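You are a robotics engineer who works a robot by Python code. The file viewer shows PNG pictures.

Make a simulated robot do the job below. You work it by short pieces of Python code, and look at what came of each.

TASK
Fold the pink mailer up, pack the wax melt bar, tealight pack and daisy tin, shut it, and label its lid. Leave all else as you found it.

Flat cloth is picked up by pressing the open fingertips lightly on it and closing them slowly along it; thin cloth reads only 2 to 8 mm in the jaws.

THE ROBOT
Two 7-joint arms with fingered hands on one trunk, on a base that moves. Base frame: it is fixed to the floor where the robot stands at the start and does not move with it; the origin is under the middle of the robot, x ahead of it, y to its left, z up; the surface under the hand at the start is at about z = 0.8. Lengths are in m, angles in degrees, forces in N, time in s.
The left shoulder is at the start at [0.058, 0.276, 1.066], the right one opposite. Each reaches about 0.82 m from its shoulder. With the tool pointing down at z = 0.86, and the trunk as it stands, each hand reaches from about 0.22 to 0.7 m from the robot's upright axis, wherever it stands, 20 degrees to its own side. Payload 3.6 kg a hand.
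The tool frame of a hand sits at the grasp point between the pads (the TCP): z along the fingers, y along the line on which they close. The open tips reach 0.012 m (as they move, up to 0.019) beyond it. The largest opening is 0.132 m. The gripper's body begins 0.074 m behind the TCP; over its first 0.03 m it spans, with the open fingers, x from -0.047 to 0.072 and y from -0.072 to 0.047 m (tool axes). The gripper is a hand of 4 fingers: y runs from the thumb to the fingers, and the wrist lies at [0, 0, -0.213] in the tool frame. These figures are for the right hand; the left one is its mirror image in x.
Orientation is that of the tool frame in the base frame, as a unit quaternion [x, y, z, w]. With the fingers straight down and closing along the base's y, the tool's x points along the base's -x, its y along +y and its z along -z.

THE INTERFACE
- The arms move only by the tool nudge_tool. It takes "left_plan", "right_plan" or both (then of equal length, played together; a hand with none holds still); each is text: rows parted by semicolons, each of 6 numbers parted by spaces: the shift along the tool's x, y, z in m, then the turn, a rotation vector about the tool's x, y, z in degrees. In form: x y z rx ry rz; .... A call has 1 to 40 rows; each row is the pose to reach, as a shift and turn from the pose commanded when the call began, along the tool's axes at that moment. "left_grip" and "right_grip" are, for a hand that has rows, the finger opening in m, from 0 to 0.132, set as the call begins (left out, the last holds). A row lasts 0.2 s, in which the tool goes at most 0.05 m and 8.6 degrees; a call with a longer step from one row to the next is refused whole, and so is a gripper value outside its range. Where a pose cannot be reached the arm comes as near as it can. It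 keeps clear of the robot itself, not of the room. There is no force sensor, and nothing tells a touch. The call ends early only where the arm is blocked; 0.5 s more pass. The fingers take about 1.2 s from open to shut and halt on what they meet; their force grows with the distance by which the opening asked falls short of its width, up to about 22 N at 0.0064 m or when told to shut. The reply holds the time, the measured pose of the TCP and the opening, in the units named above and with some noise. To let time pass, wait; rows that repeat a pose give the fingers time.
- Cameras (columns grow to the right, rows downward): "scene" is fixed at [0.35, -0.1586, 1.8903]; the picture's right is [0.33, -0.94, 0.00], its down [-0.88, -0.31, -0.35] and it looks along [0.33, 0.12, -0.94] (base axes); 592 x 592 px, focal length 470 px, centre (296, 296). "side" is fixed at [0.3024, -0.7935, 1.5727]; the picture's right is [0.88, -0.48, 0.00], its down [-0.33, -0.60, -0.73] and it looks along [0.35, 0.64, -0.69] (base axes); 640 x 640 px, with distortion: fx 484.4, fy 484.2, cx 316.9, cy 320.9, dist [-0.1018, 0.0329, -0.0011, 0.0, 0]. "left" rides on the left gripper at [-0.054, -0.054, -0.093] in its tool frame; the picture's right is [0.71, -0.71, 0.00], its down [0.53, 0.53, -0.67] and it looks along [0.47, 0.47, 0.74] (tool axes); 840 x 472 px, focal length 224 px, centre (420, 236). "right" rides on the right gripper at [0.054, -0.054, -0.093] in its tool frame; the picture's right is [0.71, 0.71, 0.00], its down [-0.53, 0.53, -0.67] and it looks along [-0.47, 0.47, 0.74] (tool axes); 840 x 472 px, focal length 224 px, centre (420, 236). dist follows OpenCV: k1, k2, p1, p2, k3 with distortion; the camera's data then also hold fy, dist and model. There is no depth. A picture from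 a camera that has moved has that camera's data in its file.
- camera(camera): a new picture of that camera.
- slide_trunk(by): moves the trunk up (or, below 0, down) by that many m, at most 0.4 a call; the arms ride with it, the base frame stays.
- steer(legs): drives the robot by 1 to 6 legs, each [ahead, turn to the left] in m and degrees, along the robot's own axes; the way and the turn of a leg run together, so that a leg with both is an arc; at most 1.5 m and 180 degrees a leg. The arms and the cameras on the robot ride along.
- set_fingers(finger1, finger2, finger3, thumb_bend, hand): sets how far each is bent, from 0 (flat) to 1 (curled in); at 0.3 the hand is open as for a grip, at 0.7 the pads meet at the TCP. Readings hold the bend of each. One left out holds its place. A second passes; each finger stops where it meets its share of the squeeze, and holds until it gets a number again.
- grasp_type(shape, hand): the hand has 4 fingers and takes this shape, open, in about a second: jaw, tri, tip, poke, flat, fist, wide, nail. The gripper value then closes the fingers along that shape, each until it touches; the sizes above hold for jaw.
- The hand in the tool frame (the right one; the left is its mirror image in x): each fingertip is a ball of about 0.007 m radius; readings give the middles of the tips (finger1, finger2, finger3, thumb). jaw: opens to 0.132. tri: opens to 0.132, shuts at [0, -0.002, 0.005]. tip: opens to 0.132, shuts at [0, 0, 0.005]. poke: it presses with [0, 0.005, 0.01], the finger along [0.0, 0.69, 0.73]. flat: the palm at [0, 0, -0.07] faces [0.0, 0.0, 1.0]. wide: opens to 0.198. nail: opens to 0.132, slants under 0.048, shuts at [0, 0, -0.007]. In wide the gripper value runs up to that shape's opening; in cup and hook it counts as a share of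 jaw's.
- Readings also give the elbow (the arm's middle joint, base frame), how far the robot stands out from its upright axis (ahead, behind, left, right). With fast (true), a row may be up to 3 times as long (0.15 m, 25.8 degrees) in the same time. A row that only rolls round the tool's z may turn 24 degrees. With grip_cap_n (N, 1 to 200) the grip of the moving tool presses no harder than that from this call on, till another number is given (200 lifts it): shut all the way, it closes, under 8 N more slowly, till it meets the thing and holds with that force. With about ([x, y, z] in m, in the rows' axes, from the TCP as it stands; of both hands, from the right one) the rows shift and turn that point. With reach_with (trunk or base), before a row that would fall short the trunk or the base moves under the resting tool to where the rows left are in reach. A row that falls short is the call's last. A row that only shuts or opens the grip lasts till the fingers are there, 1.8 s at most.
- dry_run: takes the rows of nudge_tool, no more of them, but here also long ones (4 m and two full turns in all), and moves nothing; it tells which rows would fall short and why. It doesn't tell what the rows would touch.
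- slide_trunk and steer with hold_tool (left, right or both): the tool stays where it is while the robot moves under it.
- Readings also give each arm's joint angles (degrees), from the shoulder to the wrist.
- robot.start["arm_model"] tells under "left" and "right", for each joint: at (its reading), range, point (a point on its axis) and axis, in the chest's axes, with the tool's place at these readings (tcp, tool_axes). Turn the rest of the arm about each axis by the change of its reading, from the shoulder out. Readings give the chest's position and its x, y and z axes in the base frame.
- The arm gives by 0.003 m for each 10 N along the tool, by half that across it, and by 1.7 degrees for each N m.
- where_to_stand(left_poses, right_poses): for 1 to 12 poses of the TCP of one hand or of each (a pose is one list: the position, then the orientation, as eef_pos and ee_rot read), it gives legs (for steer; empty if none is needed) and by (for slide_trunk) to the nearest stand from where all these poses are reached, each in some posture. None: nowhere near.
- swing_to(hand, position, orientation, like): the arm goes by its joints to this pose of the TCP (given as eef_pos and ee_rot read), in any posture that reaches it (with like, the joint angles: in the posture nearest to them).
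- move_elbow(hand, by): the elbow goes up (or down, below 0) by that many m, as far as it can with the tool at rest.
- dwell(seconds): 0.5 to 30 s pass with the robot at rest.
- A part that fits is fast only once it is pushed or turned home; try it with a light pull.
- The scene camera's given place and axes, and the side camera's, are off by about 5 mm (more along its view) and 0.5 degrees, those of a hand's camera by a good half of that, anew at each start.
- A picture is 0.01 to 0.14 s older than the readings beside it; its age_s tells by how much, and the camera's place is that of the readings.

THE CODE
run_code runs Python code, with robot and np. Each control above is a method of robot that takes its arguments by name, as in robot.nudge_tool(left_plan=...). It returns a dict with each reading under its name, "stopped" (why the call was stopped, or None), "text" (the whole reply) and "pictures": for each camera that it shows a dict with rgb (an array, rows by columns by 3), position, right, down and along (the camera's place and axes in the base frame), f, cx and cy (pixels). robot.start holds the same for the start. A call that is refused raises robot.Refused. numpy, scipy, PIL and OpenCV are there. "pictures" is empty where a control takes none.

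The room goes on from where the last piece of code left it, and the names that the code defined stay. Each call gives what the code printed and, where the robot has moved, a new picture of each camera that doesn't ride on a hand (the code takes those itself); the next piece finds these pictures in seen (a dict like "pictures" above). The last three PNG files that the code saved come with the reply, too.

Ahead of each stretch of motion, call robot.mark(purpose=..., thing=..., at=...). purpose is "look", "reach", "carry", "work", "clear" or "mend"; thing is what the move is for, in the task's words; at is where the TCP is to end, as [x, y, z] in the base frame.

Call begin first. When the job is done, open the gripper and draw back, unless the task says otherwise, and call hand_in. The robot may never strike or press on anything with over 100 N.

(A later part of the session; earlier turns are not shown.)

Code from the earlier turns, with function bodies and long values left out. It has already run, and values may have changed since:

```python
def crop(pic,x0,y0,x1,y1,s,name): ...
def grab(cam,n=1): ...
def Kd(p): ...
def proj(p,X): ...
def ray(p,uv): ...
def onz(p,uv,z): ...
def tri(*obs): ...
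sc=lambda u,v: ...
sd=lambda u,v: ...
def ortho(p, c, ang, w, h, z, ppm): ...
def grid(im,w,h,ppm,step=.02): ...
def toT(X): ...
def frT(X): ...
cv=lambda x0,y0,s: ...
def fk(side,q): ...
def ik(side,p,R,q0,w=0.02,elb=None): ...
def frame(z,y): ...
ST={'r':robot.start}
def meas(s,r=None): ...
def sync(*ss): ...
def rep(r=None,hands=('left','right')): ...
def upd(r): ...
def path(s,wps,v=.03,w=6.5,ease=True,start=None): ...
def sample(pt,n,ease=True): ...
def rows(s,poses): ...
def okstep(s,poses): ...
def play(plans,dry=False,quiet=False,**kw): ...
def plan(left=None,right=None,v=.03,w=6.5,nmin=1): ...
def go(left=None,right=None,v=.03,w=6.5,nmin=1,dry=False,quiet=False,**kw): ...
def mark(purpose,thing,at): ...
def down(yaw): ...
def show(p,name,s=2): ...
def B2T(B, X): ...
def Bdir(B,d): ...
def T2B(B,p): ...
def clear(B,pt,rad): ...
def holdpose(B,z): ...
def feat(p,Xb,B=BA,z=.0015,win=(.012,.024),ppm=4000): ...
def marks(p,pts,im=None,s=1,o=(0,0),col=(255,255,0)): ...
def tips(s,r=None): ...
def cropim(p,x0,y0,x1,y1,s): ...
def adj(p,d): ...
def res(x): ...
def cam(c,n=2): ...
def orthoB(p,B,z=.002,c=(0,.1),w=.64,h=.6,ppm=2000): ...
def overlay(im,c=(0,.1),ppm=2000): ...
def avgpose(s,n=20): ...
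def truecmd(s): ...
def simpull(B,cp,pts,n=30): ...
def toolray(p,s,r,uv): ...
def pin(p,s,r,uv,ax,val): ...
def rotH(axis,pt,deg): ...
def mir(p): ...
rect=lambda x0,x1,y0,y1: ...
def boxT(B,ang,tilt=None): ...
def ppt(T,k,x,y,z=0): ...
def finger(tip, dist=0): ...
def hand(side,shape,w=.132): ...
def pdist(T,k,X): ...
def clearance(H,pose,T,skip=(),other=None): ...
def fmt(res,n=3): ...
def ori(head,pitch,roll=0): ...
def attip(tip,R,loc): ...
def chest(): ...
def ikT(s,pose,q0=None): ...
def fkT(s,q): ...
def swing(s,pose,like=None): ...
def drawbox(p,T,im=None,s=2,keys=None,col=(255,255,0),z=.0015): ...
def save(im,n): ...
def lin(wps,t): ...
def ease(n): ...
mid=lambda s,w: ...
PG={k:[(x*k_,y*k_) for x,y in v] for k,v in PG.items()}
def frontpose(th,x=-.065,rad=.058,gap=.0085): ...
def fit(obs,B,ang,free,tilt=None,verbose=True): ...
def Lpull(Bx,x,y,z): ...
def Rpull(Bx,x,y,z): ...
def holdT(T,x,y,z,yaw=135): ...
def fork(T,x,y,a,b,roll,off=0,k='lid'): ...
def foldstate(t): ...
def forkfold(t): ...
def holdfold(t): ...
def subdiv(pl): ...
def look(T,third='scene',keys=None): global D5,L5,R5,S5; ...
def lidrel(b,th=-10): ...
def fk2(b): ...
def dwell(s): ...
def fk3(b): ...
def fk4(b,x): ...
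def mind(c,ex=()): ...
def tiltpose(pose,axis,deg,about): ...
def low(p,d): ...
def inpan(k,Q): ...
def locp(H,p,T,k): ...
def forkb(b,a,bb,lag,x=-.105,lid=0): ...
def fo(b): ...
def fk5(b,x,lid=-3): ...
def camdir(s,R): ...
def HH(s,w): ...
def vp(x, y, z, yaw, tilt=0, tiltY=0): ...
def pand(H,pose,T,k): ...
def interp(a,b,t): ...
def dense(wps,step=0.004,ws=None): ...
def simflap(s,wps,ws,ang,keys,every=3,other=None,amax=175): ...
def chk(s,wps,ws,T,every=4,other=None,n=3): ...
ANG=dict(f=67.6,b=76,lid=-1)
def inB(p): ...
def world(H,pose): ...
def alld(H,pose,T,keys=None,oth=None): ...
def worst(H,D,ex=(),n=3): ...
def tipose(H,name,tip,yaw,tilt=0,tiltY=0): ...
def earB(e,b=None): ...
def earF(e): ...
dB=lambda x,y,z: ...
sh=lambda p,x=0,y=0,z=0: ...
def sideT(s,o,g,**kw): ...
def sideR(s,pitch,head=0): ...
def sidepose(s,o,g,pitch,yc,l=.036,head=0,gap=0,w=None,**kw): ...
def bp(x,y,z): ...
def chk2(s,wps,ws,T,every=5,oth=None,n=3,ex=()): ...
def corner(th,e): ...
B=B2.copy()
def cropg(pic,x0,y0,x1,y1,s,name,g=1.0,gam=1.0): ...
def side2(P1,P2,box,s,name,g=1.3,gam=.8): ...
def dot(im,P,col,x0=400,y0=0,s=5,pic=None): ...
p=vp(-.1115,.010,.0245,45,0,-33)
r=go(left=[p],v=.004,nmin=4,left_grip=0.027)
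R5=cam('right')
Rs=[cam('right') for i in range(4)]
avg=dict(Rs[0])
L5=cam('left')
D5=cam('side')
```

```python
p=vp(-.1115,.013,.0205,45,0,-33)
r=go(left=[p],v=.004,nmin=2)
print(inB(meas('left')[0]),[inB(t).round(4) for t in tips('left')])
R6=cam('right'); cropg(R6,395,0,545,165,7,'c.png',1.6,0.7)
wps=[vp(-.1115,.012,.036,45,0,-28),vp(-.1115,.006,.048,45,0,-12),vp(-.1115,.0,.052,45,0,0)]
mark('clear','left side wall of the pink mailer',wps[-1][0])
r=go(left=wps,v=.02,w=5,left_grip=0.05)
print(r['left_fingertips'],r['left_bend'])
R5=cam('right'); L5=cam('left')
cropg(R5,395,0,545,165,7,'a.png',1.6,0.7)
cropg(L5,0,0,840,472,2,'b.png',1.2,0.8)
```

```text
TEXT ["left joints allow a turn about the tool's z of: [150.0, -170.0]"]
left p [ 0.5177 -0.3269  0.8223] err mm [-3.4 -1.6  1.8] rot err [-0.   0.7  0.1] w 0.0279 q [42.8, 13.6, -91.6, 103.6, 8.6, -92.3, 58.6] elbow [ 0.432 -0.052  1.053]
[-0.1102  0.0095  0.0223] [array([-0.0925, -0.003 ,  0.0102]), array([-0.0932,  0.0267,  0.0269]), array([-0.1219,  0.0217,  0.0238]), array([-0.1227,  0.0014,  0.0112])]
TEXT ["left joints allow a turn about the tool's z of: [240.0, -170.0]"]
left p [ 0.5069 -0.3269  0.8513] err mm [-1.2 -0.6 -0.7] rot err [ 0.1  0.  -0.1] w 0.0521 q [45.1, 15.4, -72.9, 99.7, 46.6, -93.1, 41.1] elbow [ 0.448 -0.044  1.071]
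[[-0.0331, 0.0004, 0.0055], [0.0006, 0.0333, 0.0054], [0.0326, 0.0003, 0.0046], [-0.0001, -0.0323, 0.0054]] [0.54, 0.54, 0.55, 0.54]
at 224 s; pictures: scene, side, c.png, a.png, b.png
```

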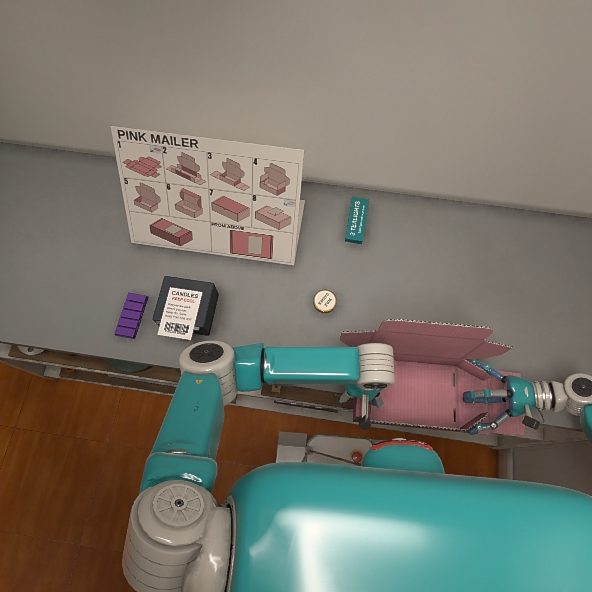

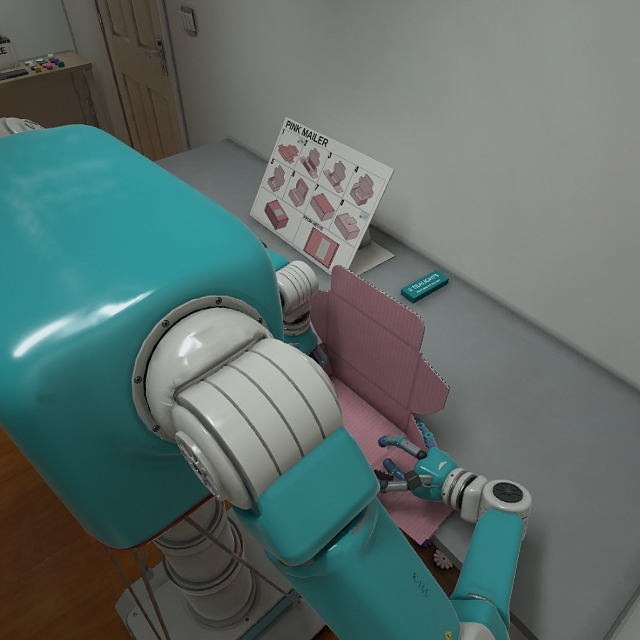

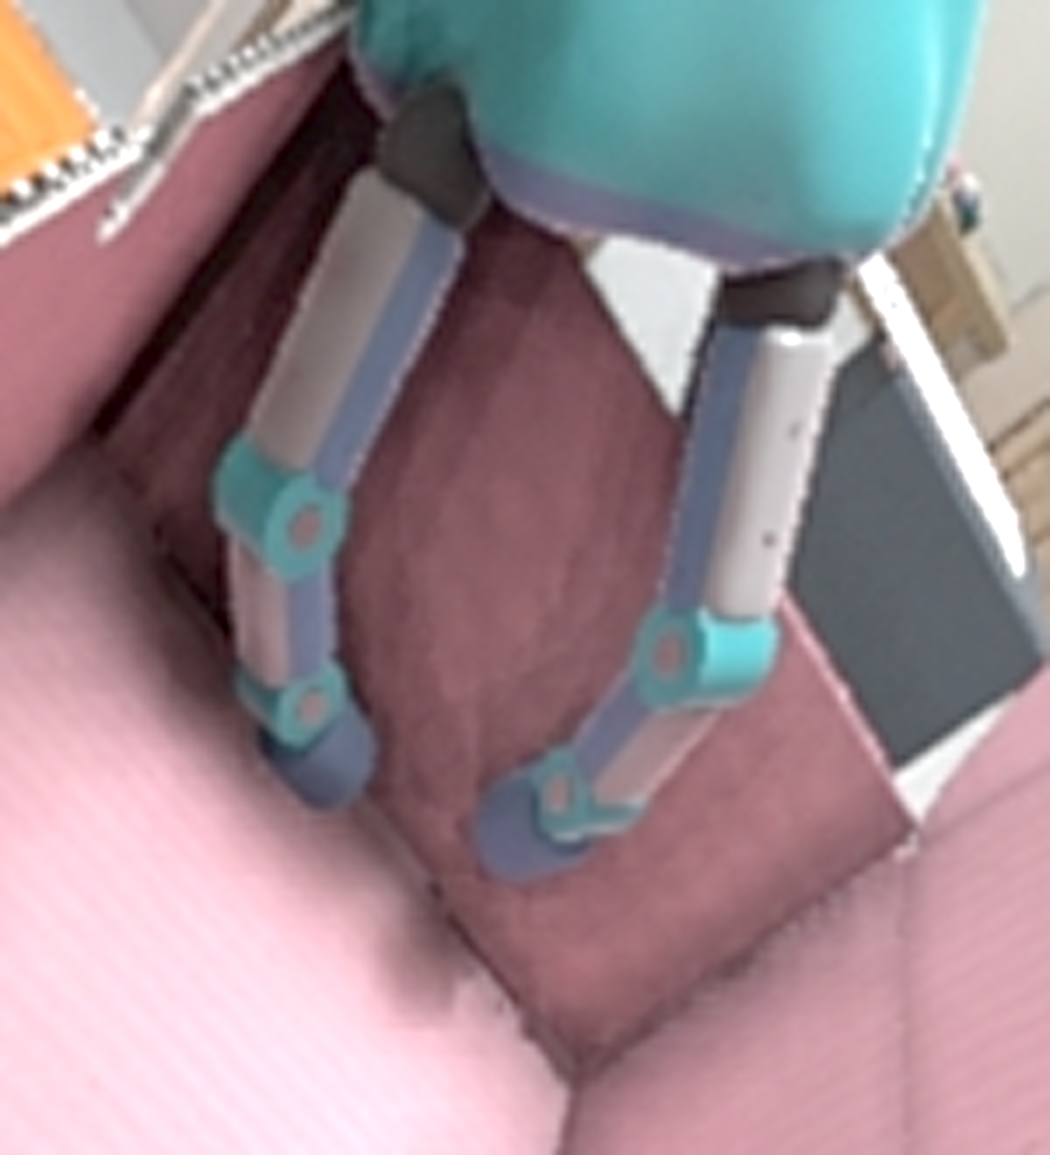

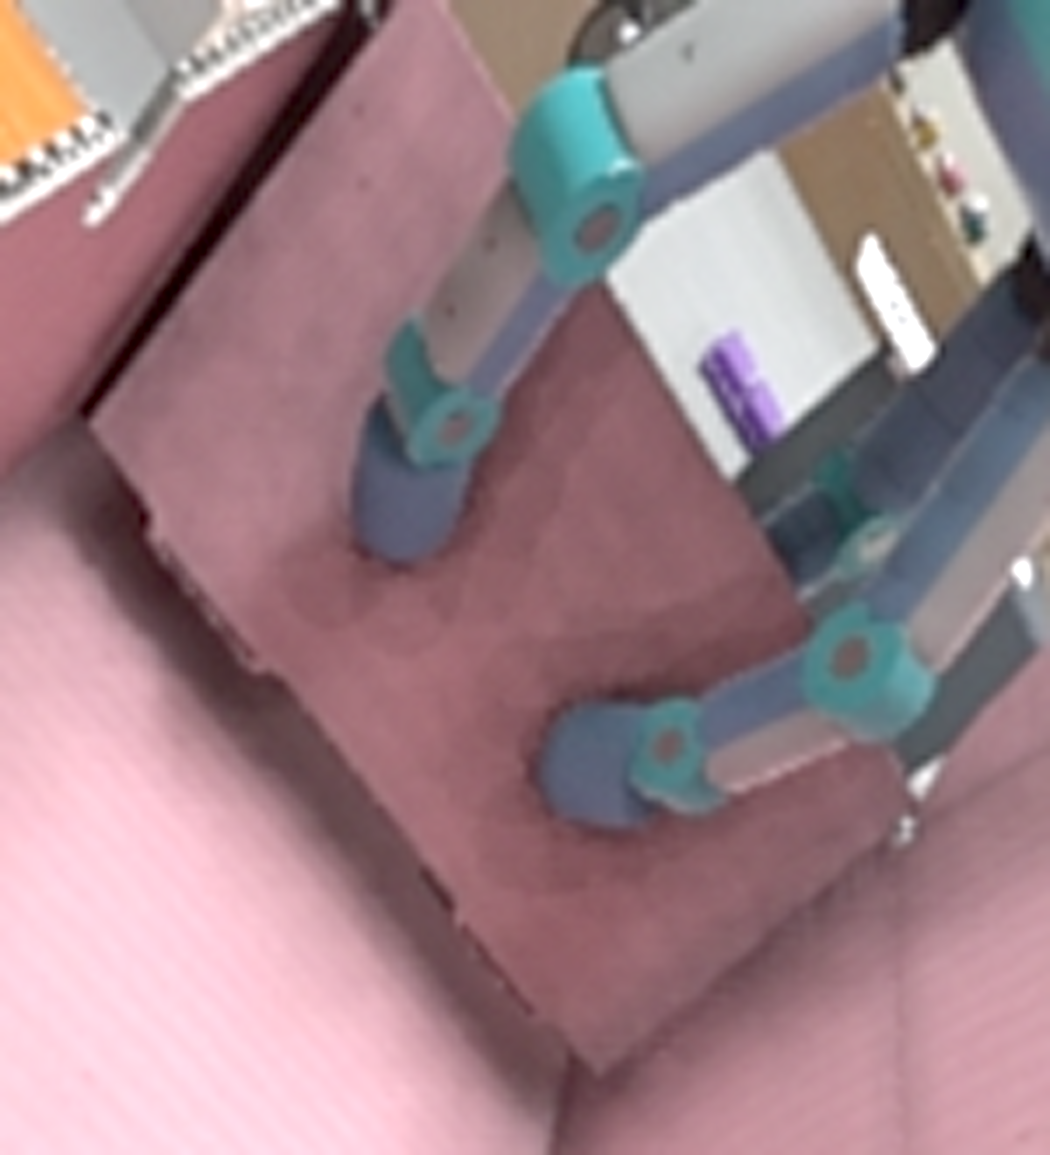

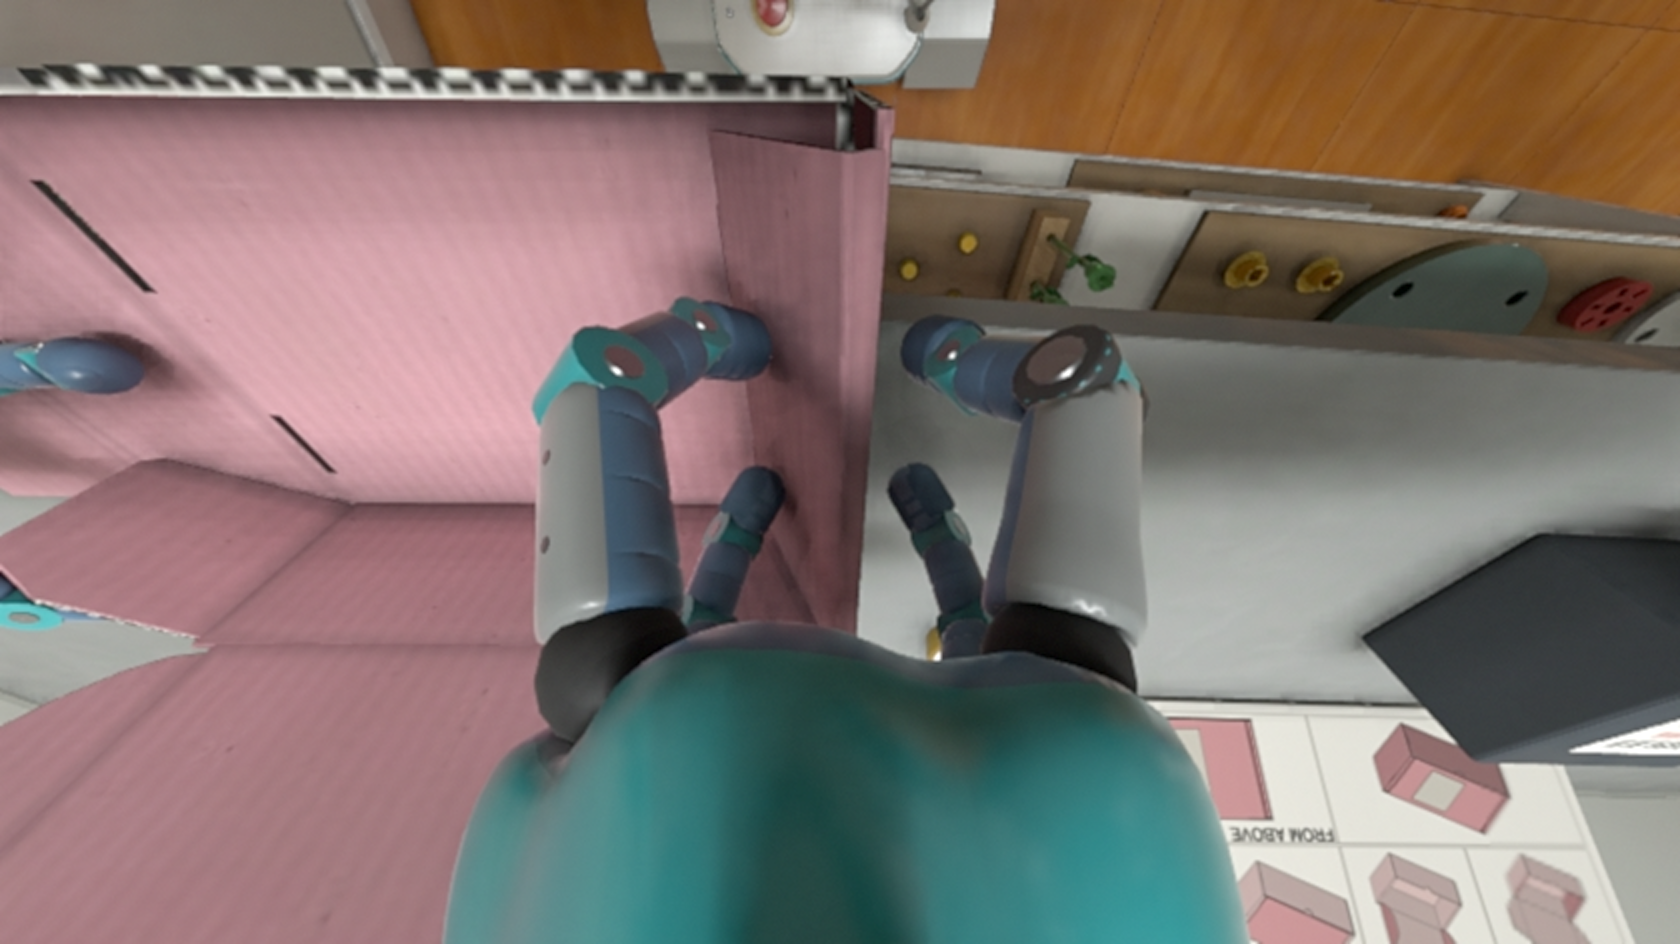

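```python
print(ST['r']['right_bend'],ST['r']['right_fingertips']); rep()
for k in ('eFL','sL','iL','oL','f'): print(k,np.round(PG[k],4).tolist())
T=boxT(B,dict(ANG,oL=86,sL=60,iL=100,eFR=40,eBR=28,f=86))
look(T)
```

```text
[0.64, 0.23, 0.55, 0.35] [[0.018, 0.0006, 0.0047], [0.0002, 0.0796, 0.0019], [-0.0306, -0.0004, 0.0057], [0.0003, -0.0694, 0.0053]]
left p [ 0.5069 -0.3269  0.8513] err mm [-1.2 -0.6 -0.7] rot err [ 0.1  0.  -0.1] w 0.0521 q [45.1, 15.4, -72.9, 99.7, 46.6, -93.1, 41.1] elbow [ 0.448 -0.044  1.071]
right p [ 0.5214 -0.5661  0.8498] err mm [1.6 0.1 2.8] rot err [-0.5 -0.1 -0.3] w 0.0565 q [1.6, 41.4, -26.9, 83.8, 117.8, -71.4, -16.9] elbow [ 0.293 -0.841  1.037]
eFL [[-0.1125, -0.0773], [-0.1823, -0.0773], [-0.1823, -0.1278], [-0.1586, -0.1407], [-0.1125, -0.1417]]
sL [[-0.1932, -0.0699], [-0.1863, -0.0699], [-0.1863, 0.0699], [-0.1932, 0.0699]]
iL [[-0.1932, 0.0699], [-0.2626, 0.0674], [-0.2626, -0.0674], [-0.1932, -0.0699]]
oL [[-0.1863, -0.0739], [-0.115, -0.0739], [-0.115, 0.0739], [-0.1863, 0.0739]]
f [[-0.1125, -0.1447], [0.1125, -0.1447], [0.1125, -0.0739], [-0.1125, -0.0739]]
at 224 s; pictures: a.png, b.png, c.png
```

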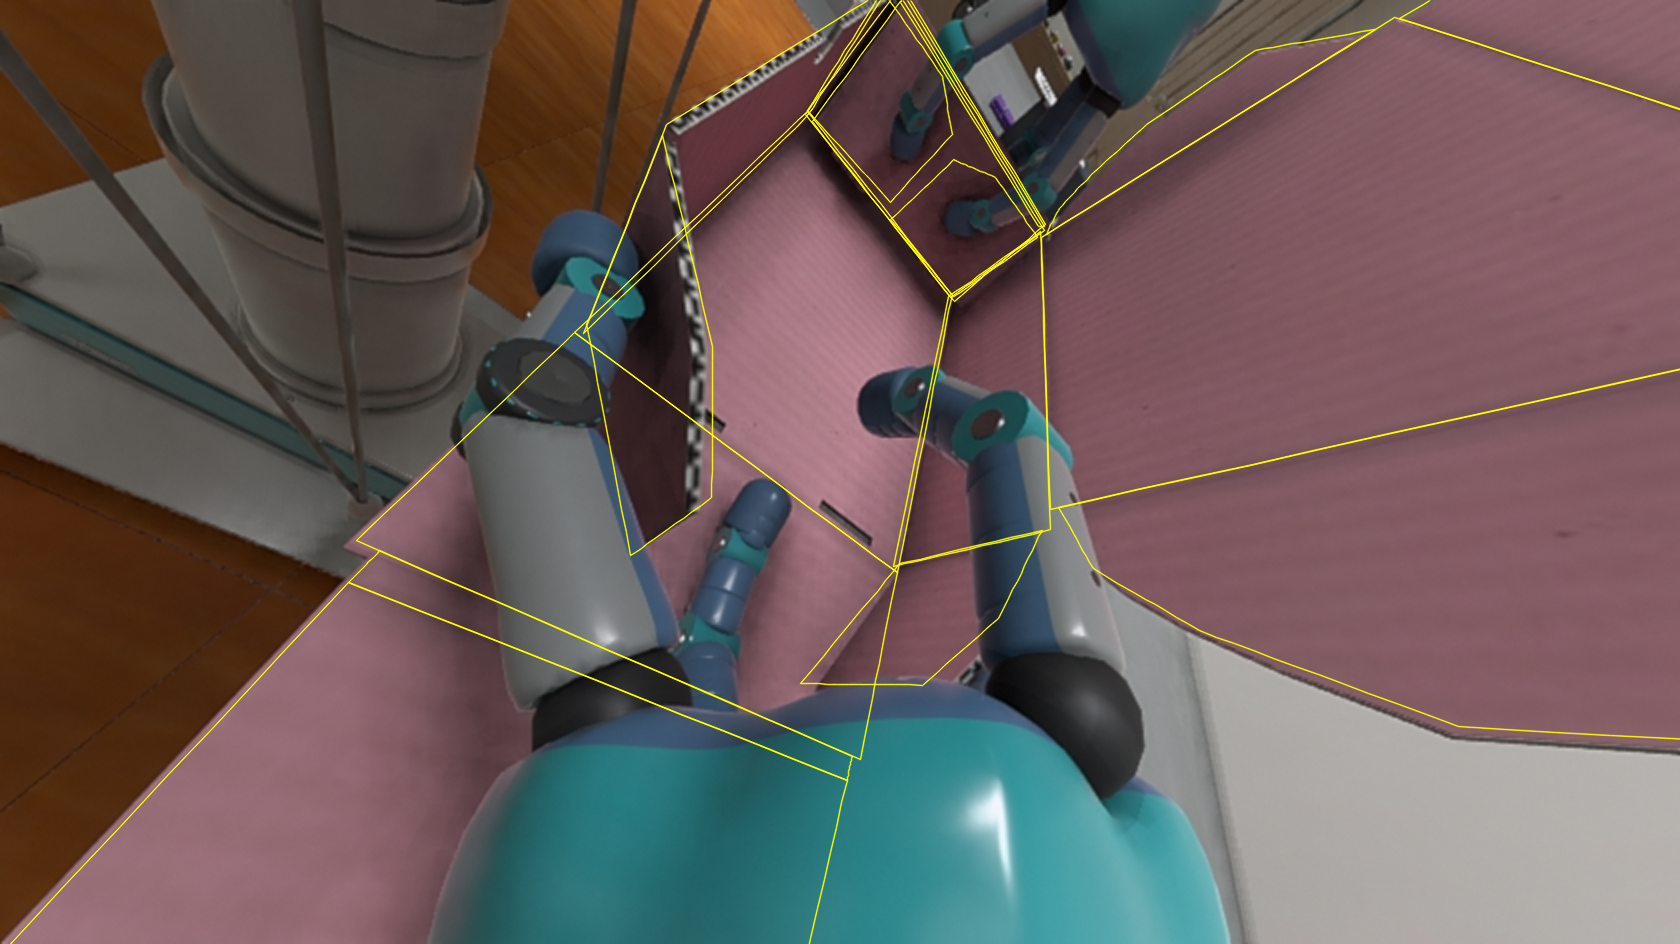

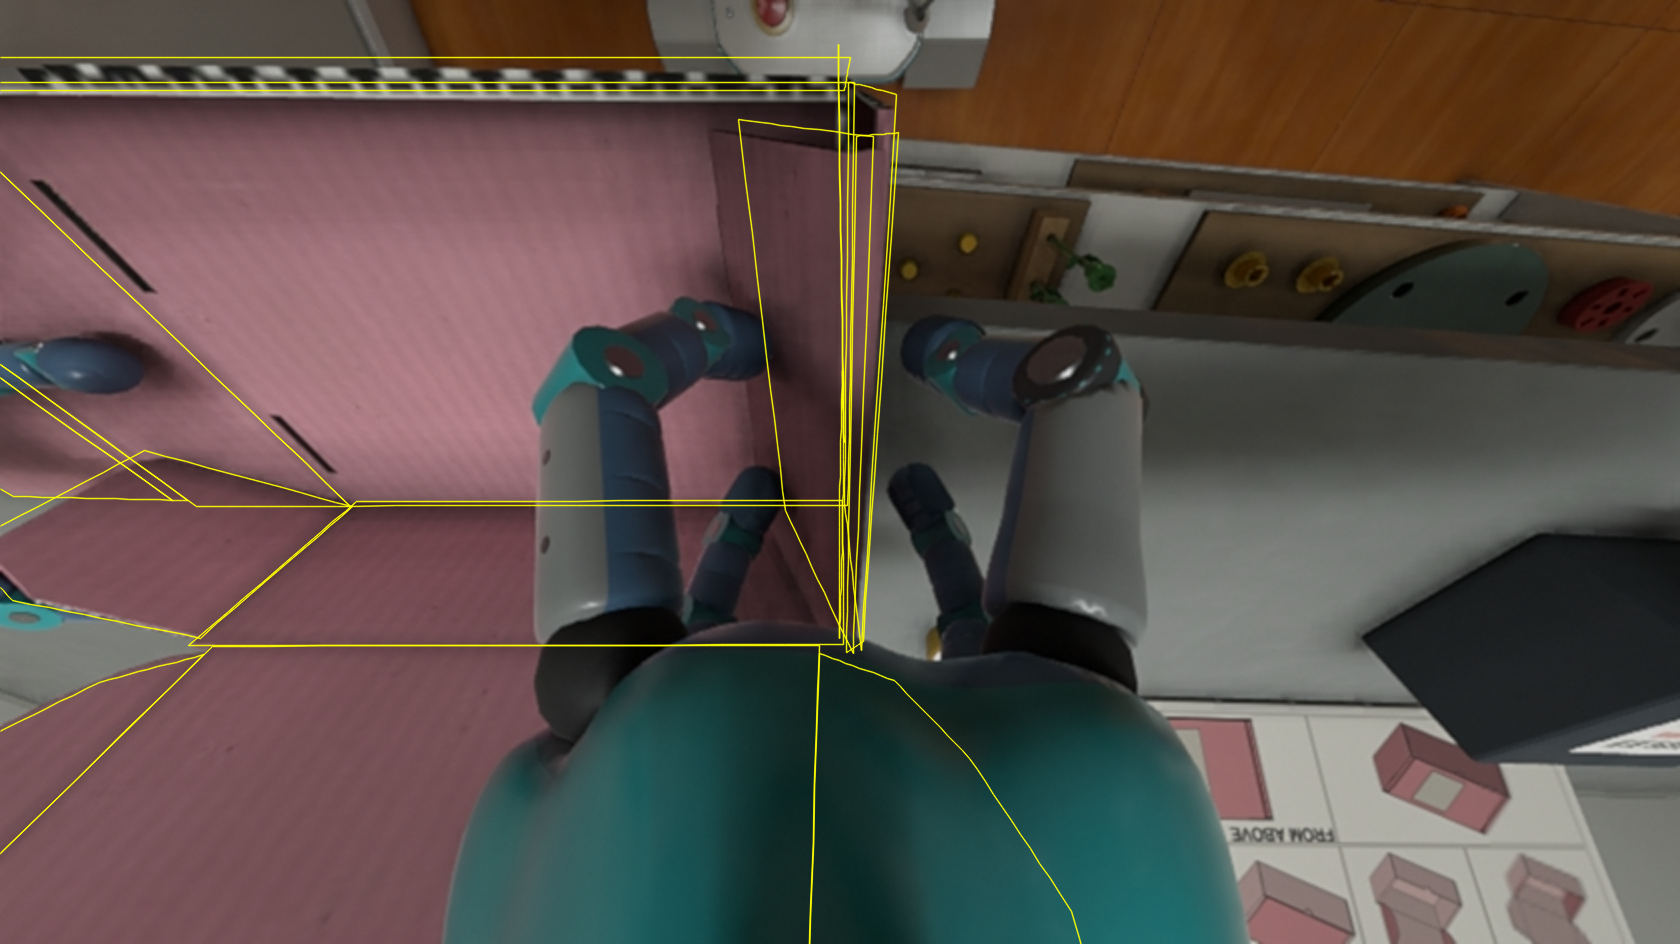

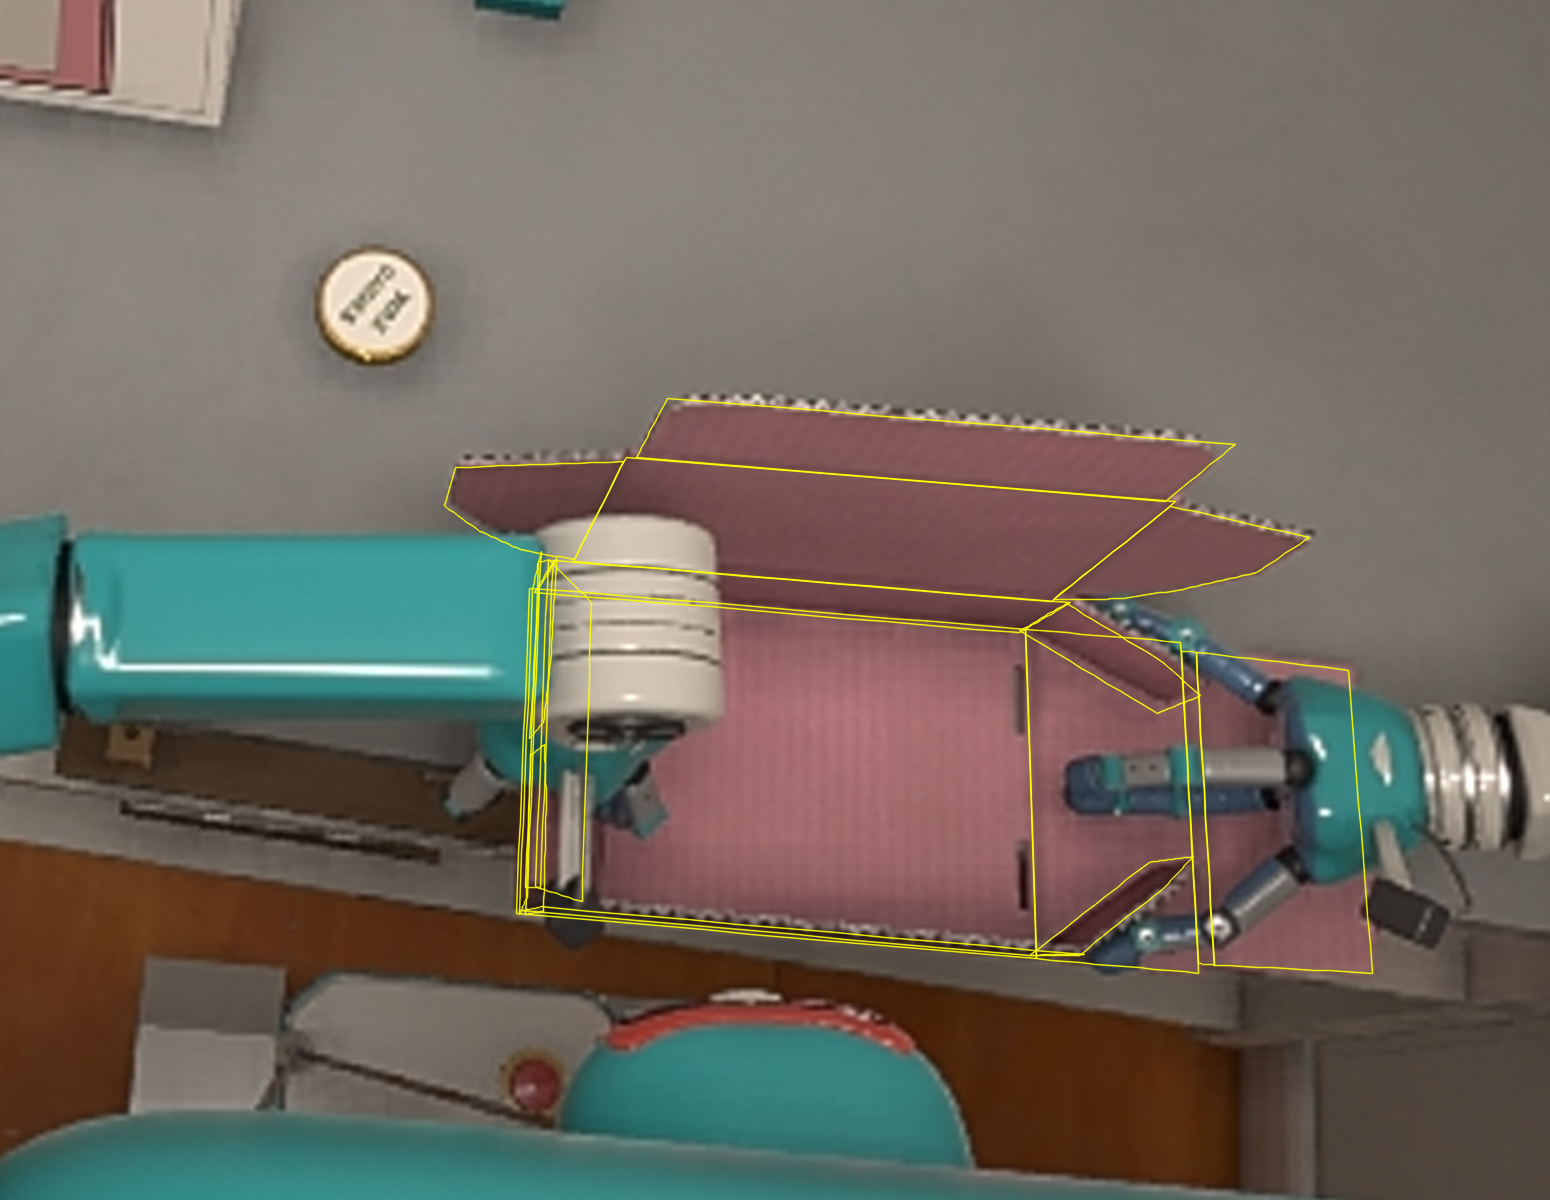

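```python
ANG=dict(ANG,f=87,b=90,eFR=40,eBR=28,oL=88,sL=65,iL=88)
T=boxT(B,ANG)
Ltop=vp(-.1125,.005,.086,45,0,0)
oth=(HH('left',0.0),Ltop)
q=None
for nm,p,w,a in [('e0',vp(.153,.001,.056,90,35),.07,dict(eFR=48,eBR=48)),('e1',vp(.122,.001,.052,90,32),.07,dict(eFR=90,eBR=90)),('e2',vp(.096,.001,.052,90,32),.07,dict(eFR=134,eBR=134)),
             ('up',vp(.10,.001,.115,90,35),.07,dict(eFR=78,eBR=78)),('mid',vp(.0,.0,.10,90,50),.0,dict(eFR=78,eBR=78)),
             ('f0',vp(-.06,0,.038,90,58),0,dict(eFR=78,eBR=78)),('f1',vp(-.091,0,.034,90,58),0,dict(eFR=78,eBR=78,oL=90,sL=60,iL=120))]:
    q,e,el=ikT('right',p,q); H=HH('right',w); T2=boxT(B,dict(ANG,**a))
    print(nm,q.round(0),round(e,3),el.round(3),worst(H,alld(H,p,T2,oth=oth),n=6))
print(robot.start['arm_model']['right'] if False else [j['range'] for j in robot.start['arm_model']['right']['joints']] if 'joints' in robot.start['arm_model']['right'] else robot.start['arm_model']['right'].keys())
```

```text
e0 [  1.  48. -26. 112.  73. -69.  27.] 0.018 [ 0.296 -0.871  1.065] [(-4, 'thtip', 'eFR'), (-1, 'f2tip', 'eBR'), (18, 'f3tip', 'oR'), (18, 'f3tip', 'sR'), (19, 'f3tip', 'iR'), (21, 'f3tip', 'table')]
e1 [  4.  44. -30. 114.  65. -71.  35.] 0.003 [ 0.308 -0.854  1.051] [(-2, 'f2tip', 'eBR'), (-2, 'thtip', 'eFR'), (10, 'f2p', 'wR'), (16, 'f3tip', 'oR'), (19, 'f3tip', 'table'), (23, 'f2m', 'b')]
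e2 [  6.  41. -33. 114.  62. -72.  38.] 0.001 [ 0.315 -0.839  1.04 ] [(-1, 'f2tip', 'eBR'), (2, 'thtip', 'eFR'), (6, 'f2p', 'wR'), (9, 'f2p', 'b'), (10, 'f2p', 'lid'), (14, 'thp', 'f')]
up [  7.  45. -27. 122.  69. -76.  43.] 0.002 [ 0.322 -0.857  1.057] [(10, 'f2p', 'wR'), (17, 'f2p', 'lid'), (21, 'f3tip', 'eFR'), (22, 'f3tip', 'eBR'), (41, 'f2tip', 'b'), (45, 'thtip', 'f')]
mid [  6.  32. -33. 115.  69. -67.  37.] 0.002 [ 0.315 -0.797  1.013] [(29, 'palm', 'lid'), (32, 'wrist', 'wR'), (44, 'wrist', 'tuck'), (58, 'f2p', 'b'), (60, 'palm', 'eFR'), (61, 'palm', 'eBR')]
f0 [  5.  21. -37.  98.  72. -57.  21.] 0.007 [ 0.304 -0.743  0.988] [(13, 'f1tip', 'iL'), (17, 'wrist', 'wR'), (19, 'f3tip', 'base'), (19, 'wrist', 'lid'), (22, 'f3tip', 'table'), (25, 'wrist', 'eFR')]
f1 [  6.  17. -39.  95.  69. -56.  23.] 0.001 [ 0.31  -0.721  0.982] [(1, 'f1tip', 'iL'), (7, 'f1tip', 'eBL'), (7, 'f1tip', 'eFL'), (8, 'f1tip', 'oL'), (15, 'f3tip', 'base'), (16, 'f1p', 'other')]
dict_keys(['at', 'range', 'point', 'axis', 'slides', 'tcp', 'tool_axes'])
at 224 s; pictures: none, as the robot has not moved
```

```python
mark('mend','left side wall of the pink mailer: fingertips onto its top',Ltop[0])
r=go(left=[vp(-.112,.003,.097,45)],v=.02,quiet=True)
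print(inB(meas('left')[0]))
pl={'left':[vp(-.1125,.005,z,45) for z in (.099,.099,.097,.093,.089,.086)]}
r=play(pl,left_grip=0.0)
print(r['left_fingertips'],r['left_bend'])
print(inB(meas('left')[0]),[inB(t).round(4) for t in tips('left')])
R5=cam('right'); L5=cam('left')
cropg(R5,395,0,545,165,7,'a.png',1.6,0.7)
cropg(L5,270,20,570,340,3,'b.png',1.3,0.8)
```

```text
TEXT ["left joints allow a turn about the tool's z of: [230.0, -150.0]"]
[-0.1122  0.0032  0.0967]
TEXT ["left joints allow a turn about the tool's z of: [230.0, -150.0]"]
left p [ 0.5126 -0.3278  0.8881] err mm [-0.4 -2.9  2.1] rot err [ 0.  -0.1  0. ] w 0.0144 q [48.4, 16.3, -70.4, 103.5, 50.4, -96.9, 43.0] elbow [ 0.462 -0.044  1.086]
[[-0.0168, 0.0003, 0.0049], [0.0006, 0.0141, 0.0052], [0.0124, -0.0003, 0.0049], [-0.0011, -0.0139, 0.0065]] [0.64, 0.66, 0.67, 0.66]
[-0.1096  0.0044  0.0881] [array([-0.0975, -0.0073,  0.0832]), array([-0.1001,  0.0148,  0.0829]), array([-0.1186,  0.013 ,  0.0832]), array([-0.1187, -0.0062,  0.0816])]
at 227 s; pictures: scene, side, a.png, b.png
```

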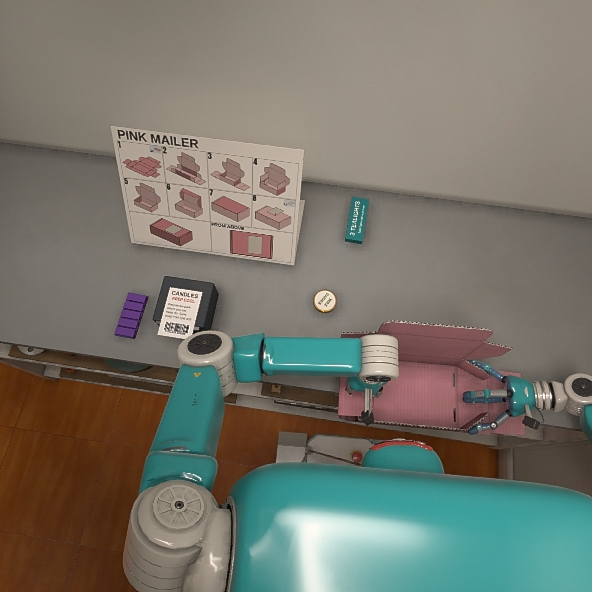

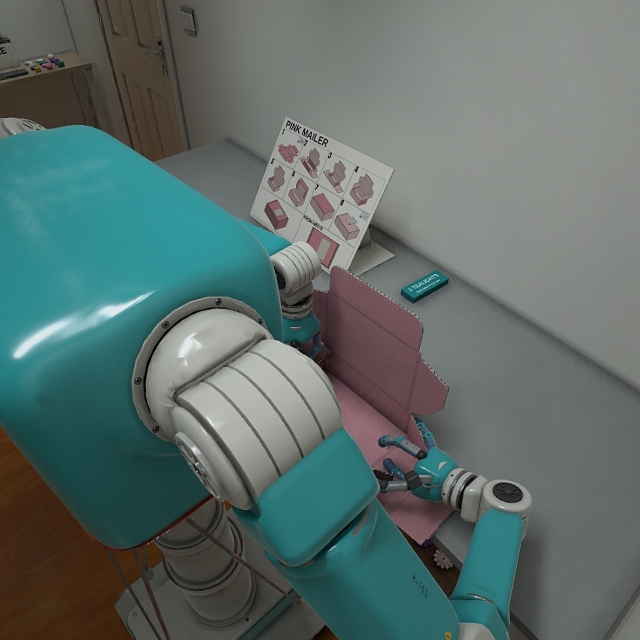

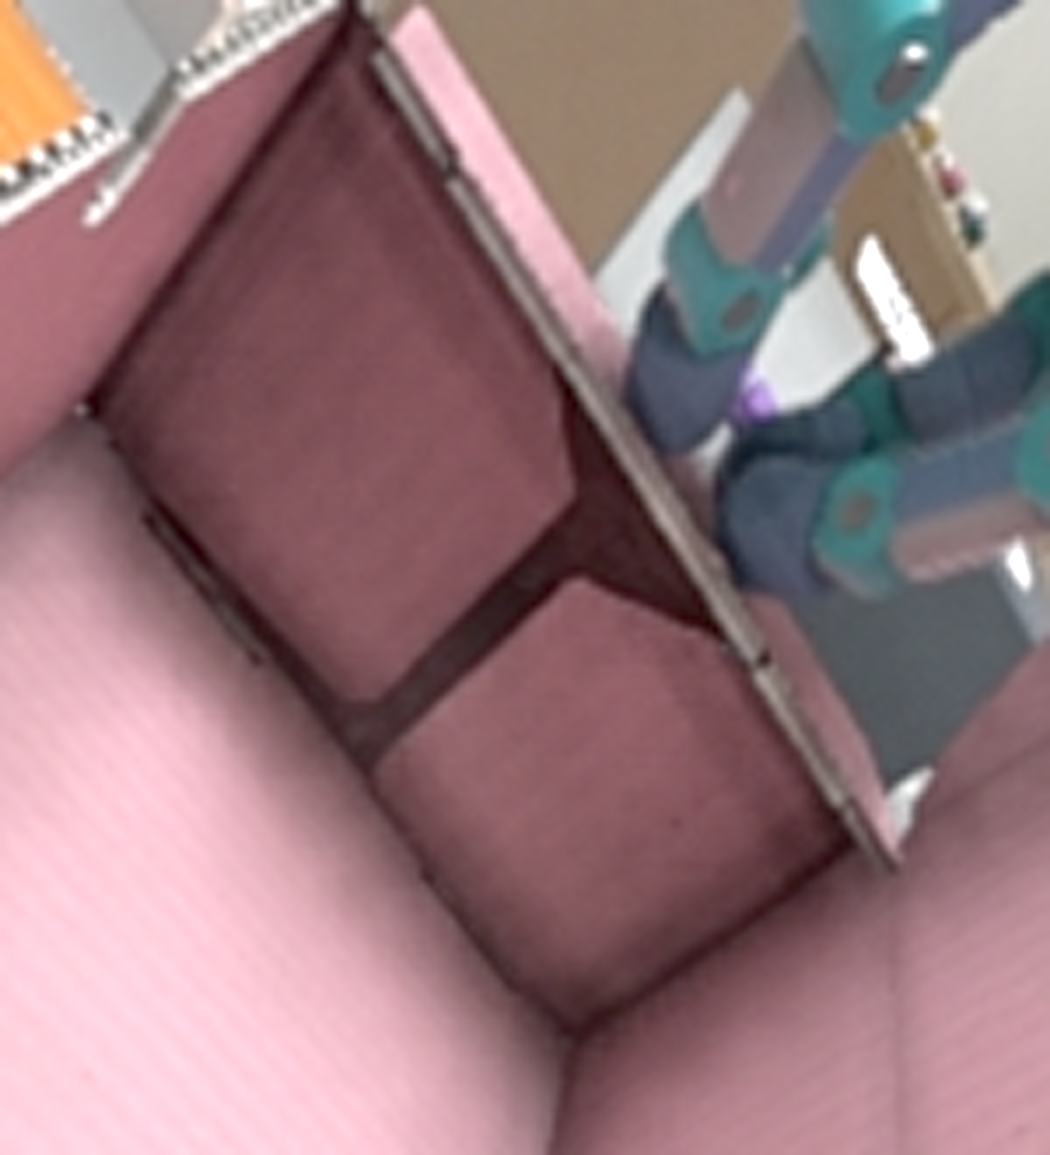

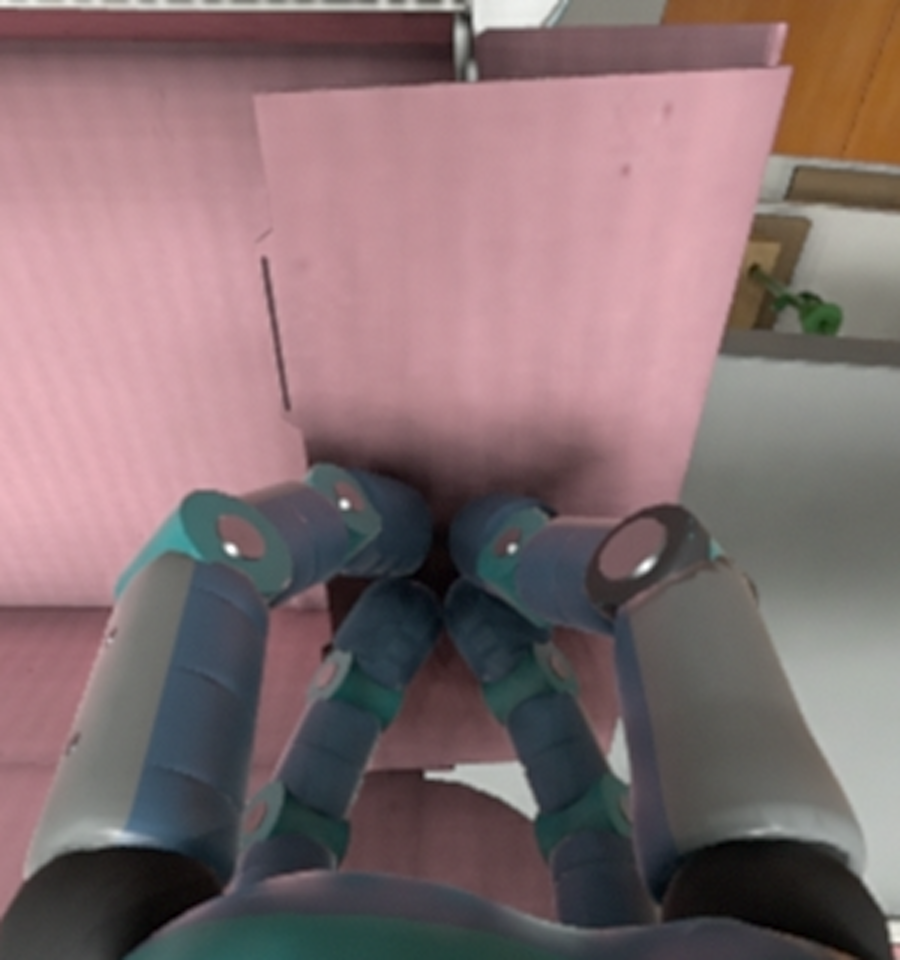

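```python
T=boxT(B,dict(ANG,oL=55,sL=62,iL=62))
look(T)
f3=lambda x,y:(270+x/3-.5,20+y/3-.5)
obs=[(L5,'iL',(-.2626,-.0674),f3(255,95)),(L5,'iL',(-.1932,-.0699),f3(790,68)),(L5,'oL',(-.1863,-.0739),f3(783,25))]
B2,A2=fit(obs,B,dict(ANG,oL=55,sL=62,iL=62),['oL','sL','iL'])
print(finger((.0144/2+.007,.005)))
```

```text
{'oL': np.float64(55.0), 'sL': np.float64(37.9), 'iL': np.float64(68.9)} res [ 0.3 -1.5 -0.1 -2.  -0.  -1.8]
[array([ 0.037, -0.083]), array([ 0.0352, -0.032 ]), array([ 0.0142, -0.012 ]), array([0.0142, 0.005 ])]
at 227 s; pictures: a.png, b.png, c.png
```

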